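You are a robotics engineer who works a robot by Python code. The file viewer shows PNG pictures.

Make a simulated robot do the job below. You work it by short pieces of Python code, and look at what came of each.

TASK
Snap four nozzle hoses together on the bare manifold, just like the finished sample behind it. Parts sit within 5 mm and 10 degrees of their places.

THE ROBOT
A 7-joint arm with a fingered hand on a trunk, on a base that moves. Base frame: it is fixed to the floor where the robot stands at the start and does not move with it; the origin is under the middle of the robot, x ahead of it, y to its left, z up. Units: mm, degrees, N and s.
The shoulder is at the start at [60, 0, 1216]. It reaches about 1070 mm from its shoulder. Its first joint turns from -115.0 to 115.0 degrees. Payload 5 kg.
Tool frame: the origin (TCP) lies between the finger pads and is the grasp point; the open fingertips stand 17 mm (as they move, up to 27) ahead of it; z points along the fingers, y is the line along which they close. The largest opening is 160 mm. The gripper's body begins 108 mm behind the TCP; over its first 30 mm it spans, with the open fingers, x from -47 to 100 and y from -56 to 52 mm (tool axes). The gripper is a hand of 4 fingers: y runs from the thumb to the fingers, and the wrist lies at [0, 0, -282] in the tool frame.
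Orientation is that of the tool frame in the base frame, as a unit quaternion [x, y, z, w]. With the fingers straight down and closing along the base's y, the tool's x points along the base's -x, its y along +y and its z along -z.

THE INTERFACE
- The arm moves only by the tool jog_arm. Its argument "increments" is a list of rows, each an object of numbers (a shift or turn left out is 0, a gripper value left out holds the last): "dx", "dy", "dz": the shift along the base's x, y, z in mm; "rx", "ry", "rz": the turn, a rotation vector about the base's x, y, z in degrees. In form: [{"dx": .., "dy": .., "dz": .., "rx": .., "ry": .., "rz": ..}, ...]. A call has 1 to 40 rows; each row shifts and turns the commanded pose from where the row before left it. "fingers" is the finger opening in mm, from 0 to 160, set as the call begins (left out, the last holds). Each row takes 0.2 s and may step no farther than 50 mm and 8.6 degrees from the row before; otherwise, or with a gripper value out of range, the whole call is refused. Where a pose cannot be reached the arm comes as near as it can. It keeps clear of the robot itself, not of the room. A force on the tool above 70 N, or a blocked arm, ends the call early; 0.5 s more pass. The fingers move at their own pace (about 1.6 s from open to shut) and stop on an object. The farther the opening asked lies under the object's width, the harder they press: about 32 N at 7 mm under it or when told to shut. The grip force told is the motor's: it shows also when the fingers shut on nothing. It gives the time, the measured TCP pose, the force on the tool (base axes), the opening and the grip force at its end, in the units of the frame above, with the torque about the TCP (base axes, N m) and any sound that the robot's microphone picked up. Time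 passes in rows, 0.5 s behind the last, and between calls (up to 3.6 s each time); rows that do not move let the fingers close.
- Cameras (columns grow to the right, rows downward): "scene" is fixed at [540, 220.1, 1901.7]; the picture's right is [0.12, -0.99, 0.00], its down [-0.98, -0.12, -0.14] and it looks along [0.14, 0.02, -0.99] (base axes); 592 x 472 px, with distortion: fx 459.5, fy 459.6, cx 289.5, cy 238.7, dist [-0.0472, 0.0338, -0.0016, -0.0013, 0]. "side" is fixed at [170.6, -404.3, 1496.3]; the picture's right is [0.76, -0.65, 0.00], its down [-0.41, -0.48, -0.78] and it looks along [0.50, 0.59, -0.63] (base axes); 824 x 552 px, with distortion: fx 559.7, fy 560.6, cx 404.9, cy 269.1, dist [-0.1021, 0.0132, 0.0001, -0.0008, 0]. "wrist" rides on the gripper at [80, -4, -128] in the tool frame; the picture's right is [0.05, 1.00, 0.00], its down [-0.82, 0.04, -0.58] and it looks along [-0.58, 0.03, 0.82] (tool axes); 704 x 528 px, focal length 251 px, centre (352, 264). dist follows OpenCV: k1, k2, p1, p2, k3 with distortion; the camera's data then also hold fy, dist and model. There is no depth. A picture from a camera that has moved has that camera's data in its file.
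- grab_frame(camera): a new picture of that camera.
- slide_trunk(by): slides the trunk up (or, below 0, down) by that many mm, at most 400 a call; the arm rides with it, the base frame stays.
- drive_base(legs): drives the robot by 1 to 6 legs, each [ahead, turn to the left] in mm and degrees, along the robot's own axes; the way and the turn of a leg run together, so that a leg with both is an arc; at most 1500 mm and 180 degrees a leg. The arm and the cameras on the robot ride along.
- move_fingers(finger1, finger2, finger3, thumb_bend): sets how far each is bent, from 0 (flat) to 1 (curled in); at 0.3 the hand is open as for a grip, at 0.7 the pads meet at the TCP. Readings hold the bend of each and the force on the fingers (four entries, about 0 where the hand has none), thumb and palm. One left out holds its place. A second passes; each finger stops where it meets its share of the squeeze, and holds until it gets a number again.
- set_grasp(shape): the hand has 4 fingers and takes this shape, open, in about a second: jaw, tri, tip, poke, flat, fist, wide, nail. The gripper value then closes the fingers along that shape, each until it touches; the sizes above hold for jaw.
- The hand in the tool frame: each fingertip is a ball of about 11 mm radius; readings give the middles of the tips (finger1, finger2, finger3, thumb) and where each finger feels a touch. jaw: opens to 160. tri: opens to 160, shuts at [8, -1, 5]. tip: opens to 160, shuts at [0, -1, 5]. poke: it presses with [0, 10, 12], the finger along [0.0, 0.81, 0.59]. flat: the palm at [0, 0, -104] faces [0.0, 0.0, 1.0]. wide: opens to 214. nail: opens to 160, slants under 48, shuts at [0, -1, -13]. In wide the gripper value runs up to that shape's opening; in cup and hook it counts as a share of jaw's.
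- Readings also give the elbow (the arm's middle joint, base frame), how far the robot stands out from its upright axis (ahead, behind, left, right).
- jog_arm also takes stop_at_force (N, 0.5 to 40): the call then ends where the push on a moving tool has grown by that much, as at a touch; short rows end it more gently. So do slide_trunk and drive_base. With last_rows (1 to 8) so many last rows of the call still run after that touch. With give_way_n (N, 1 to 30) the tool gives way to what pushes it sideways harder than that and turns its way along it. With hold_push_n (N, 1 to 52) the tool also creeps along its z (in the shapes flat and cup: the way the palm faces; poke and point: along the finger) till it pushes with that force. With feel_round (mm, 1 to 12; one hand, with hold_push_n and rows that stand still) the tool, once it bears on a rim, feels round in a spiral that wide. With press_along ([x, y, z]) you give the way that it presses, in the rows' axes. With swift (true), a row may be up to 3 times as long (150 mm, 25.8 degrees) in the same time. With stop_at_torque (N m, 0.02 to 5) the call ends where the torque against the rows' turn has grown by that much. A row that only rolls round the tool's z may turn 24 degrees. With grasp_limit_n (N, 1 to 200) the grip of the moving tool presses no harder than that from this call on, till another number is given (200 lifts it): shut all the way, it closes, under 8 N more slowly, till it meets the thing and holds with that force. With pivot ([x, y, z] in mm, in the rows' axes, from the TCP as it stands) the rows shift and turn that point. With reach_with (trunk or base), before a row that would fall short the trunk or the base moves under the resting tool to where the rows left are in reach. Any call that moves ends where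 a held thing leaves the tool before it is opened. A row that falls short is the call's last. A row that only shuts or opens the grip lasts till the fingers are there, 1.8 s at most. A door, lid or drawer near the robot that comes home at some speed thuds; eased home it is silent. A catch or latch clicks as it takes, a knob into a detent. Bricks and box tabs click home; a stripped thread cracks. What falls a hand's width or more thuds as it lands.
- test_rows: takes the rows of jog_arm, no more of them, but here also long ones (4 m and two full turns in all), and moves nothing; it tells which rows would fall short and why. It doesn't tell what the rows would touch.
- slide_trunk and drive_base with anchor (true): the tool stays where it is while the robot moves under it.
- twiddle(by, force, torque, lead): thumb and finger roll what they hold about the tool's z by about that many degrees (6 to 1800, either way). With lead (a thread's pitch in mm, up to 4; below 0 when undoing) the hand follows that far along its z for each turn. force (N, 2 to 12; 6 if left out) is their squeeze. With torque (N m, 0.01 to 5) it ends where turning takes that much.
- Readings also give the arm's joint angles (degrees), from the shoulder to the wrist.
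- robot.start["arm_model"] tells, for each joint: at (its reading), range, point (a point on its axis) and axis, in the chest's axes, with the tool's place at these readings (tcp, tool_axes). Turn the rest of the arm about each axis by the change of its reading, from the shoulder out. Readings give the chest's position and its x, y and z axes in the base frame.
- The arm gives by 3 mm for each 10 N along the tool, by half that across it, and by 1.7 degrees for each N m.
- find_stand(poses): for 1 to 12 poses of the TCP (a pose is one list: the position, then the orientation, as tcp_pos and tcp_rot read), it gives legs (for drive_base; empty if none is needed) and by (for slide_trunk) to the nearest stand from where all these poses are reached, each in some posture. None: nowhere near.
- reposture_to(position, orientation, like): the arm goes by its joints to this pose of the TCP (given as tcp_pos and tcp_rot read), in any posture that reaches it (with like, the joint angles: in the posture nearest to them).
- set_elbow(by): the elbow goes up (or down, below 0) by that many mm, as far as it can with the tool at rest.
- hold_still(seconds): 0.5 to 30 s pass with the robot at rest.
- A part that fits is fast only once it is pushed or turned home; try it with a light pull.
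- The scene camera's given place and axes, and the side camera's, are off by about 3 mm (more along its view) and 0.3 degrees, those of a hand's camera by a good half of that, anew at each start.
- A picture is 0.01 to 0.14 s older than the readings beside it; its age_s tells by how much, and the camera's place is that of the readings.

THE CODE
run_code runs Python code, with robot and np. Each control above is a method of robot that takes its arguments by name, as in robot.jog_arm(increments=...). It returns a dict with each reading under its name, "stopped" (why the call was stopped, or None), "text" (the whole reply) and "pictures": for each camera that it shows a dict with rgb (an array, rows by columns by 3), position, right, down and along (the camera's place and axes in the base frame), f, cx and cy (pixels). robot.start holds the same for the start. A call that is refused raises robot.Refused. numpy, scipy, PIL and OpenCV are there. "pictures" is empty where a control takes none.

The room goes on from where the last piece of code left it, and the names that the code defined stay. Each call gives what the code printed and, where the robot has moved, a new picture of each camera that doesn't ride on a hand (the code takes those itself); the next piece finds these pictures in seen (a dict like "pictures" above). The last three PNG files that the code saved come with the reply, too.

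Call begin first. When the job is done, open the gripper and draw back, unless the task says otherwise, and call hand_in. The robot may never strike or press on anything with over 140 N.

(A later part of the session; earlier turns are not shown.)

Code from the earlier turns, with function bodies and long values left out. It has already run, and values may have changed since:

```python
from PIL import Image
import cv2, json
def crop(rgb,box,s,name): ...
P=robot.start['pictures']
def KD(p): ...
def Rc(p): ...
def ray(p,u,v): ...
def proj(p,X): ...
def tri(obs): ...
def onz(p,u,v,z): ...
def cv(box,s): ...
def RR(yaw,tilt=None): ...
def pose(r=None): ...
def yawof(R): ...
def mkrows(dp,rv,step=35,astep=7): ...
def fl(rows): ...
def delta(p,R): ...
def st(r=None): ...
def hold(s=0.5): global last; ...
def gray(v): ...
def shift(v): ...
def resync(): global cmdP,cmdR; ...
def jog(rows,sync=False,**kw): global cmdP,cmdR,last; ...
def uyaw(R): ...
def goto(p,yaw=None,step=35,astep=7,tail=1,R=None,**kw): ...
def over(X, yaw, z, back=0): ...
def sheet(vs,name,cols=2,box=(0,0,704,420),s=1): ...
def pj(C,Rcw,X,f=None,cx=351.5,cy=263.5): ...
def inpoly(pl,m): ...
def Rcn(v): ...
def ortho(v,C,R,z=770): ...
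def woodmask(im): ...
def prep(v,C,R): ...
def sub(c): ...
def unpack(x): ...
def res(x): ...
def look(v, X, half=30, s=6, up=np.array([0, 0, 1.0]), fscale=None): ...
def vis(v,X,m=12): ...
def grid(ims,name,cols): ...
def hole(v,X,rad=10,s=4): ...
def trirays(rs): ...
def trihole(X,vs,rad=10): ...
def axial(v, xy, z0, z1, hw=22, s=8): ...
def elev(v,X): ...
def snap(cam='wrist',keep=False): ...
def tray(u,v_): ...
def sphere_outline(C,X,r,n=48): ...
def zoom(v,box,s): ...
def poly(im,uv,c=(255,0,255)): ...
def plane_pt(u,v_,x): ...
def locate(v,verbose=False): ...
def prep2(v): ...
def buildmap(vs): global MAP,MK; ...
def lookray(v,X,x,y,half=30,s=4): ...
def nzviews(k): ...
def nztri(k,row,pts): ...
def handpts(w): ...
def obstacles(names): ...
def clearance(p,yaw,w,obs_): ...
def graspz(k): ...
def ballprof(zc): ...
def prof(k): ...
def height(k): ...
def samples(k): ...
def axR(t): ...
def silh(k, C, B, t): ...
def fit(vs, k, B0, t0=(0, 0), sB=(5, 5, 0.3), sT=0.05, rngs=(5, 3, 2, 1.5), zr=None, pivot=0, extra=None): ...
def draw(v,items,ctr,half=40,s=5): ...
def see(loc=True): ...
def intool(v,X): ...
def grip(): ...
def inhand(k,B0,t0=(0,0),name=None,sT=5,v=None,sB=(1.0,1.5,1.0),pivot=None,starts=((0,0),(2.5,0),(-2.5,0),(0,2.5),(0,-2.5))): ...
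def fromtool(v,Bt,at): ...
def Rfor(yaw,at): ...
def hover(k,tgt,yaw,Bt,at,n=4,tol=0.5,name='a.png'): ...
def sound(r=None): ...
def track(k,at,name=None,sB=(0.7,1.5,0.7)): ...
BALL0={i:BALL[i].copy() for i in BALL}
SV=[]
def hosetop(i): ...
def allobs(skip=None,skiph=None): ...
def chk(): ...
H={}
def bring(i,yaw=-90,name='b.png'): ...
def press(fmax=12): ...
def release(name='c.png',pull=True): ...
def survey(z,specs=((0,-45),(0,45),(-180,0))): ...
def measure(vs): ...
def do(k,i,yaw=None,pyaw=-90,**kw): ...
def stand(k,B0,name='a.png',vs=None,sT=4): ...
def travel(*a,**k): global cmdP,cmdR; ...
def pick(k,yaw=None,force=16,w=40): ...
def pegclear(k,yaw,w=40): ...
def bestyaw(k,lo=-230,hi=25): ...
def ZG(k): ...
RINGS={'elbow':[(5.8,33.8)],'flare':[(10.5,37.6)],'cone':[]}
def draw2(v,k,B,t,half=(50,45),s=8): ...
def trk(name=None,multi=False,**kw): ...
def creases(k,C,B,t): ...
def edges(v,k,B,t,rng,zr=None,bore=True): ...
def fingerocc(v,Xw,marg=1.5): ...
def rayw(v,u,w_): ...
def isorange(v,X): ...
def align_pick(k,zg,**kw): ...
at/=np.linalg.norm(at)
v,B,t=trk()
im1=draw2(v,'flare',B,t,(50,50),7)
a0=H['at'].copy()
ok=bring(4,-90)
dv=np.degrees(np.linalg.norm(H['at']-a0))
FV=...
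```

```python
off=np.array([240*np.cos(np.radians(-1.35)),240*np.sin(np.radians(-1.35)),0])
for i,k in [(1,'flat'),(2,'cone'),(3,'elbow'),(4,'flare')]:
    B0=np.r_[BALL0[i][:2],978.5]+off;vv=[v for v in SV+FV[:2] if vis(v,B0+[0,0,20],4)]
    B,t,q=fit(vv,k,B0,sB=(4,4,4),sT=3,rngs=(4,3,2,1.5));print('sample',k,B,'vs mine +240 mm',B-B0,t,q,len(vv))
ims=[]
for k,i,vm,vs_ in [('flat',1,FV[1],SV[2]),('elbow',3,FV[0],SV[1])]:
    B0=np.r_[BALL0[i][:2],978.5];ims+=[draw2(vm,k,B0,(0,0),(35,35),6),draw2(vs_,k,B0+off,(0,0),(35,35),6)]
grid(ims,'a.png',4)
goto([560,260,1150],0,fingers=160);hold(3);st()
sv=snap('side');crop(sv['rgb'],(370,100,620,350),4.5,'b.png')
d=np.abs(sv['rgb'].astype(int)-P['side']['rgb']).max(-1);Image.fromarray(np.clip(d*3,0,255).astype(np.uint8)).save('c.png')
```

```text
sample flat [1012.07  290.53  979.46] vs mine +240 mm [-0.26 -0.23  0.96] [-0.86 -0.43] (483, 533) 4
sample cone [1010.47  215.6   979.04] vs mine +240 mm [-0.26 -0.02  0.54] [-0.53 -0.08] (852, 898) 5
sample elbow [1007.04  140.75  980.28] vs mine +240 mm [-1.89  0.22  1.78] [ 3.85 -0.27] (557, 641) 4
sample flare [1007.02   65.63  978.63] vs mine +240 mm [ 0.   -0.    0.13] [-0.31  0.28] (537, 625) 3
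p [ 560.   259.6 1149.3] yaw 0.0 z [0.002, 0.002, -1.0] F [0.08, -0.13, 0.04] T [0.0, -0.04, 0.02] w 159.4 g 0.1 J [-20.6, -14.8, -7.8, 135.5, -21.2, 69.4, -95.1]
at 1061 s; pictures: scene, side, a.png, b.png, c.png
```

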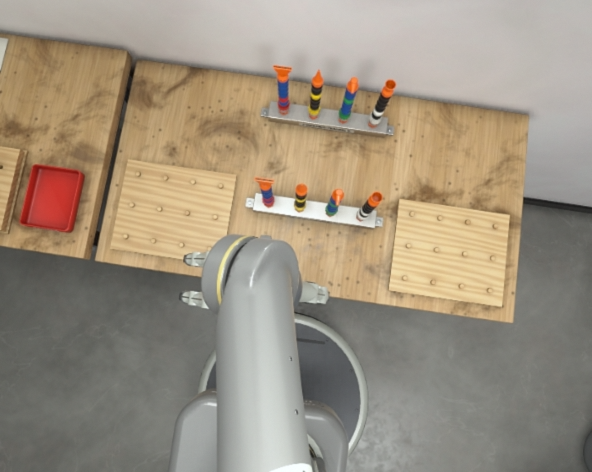

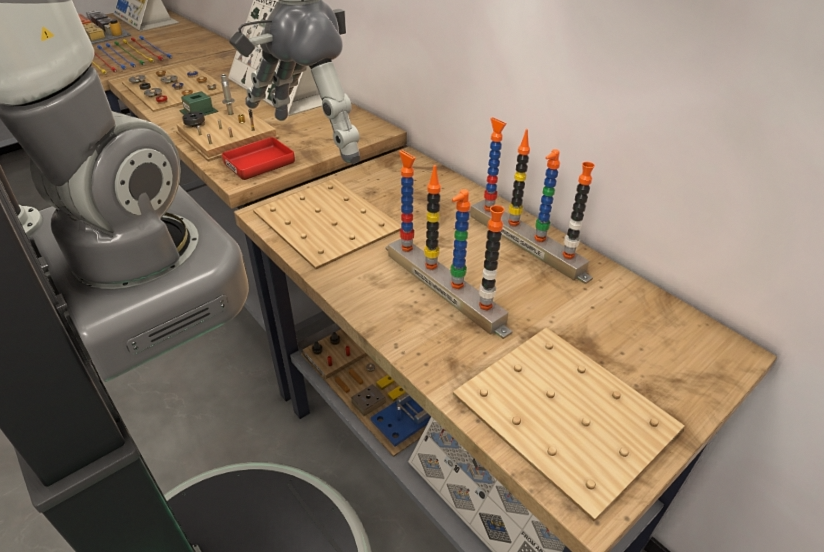

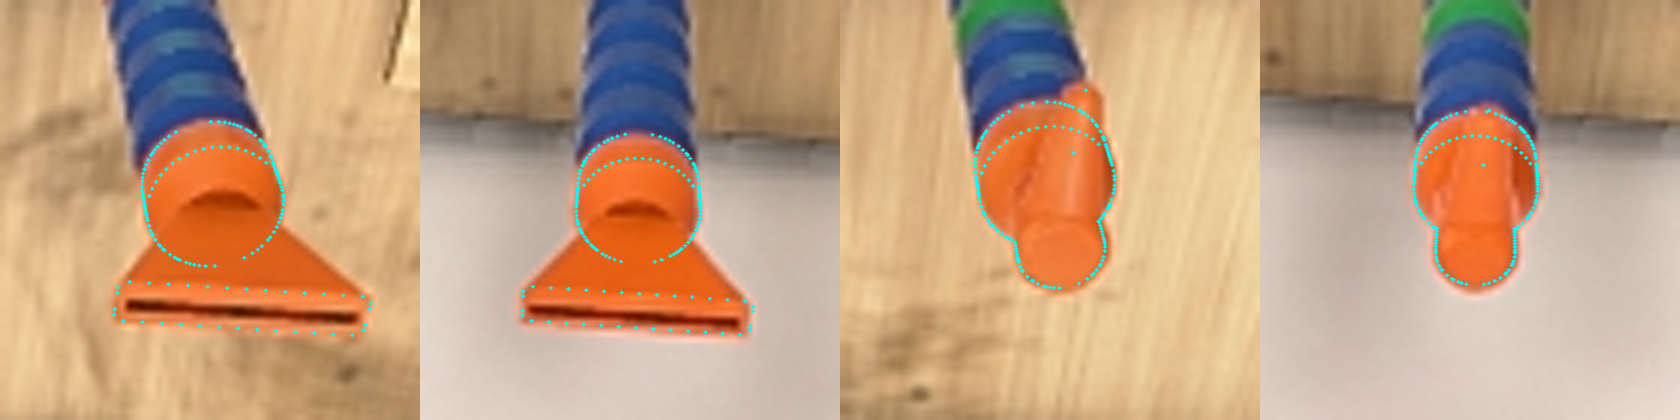

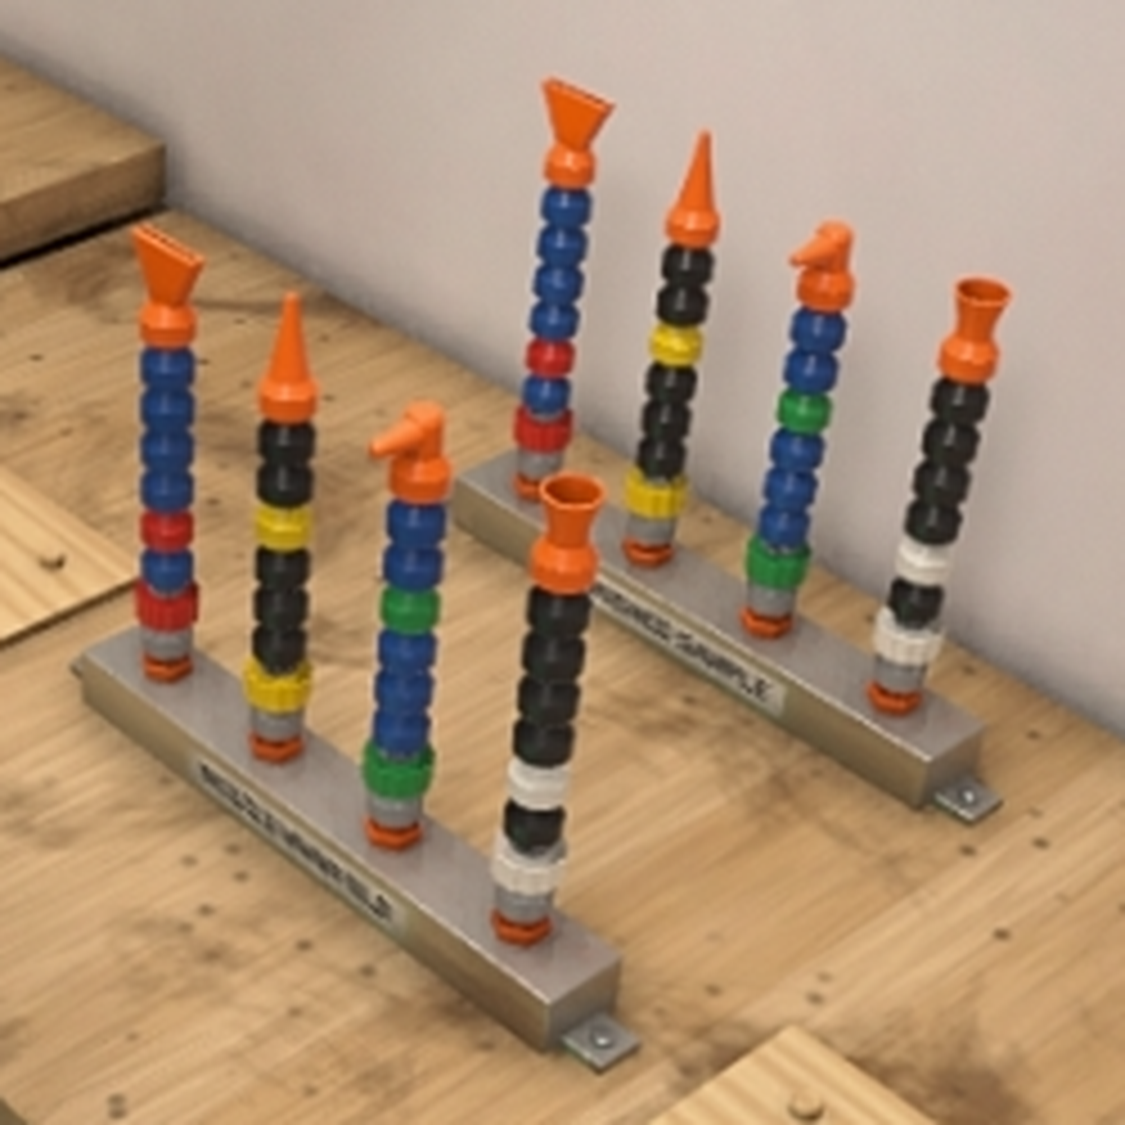

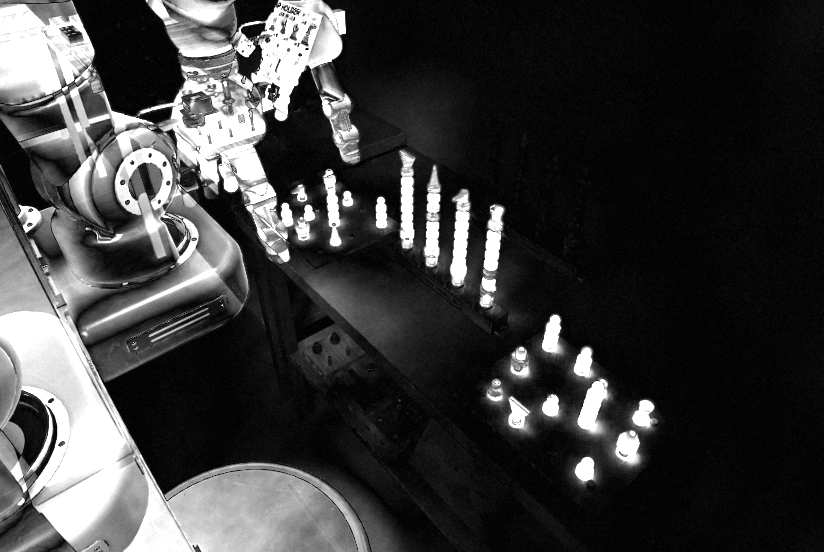

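Request:
hand_in()

```text
Handed in.
```

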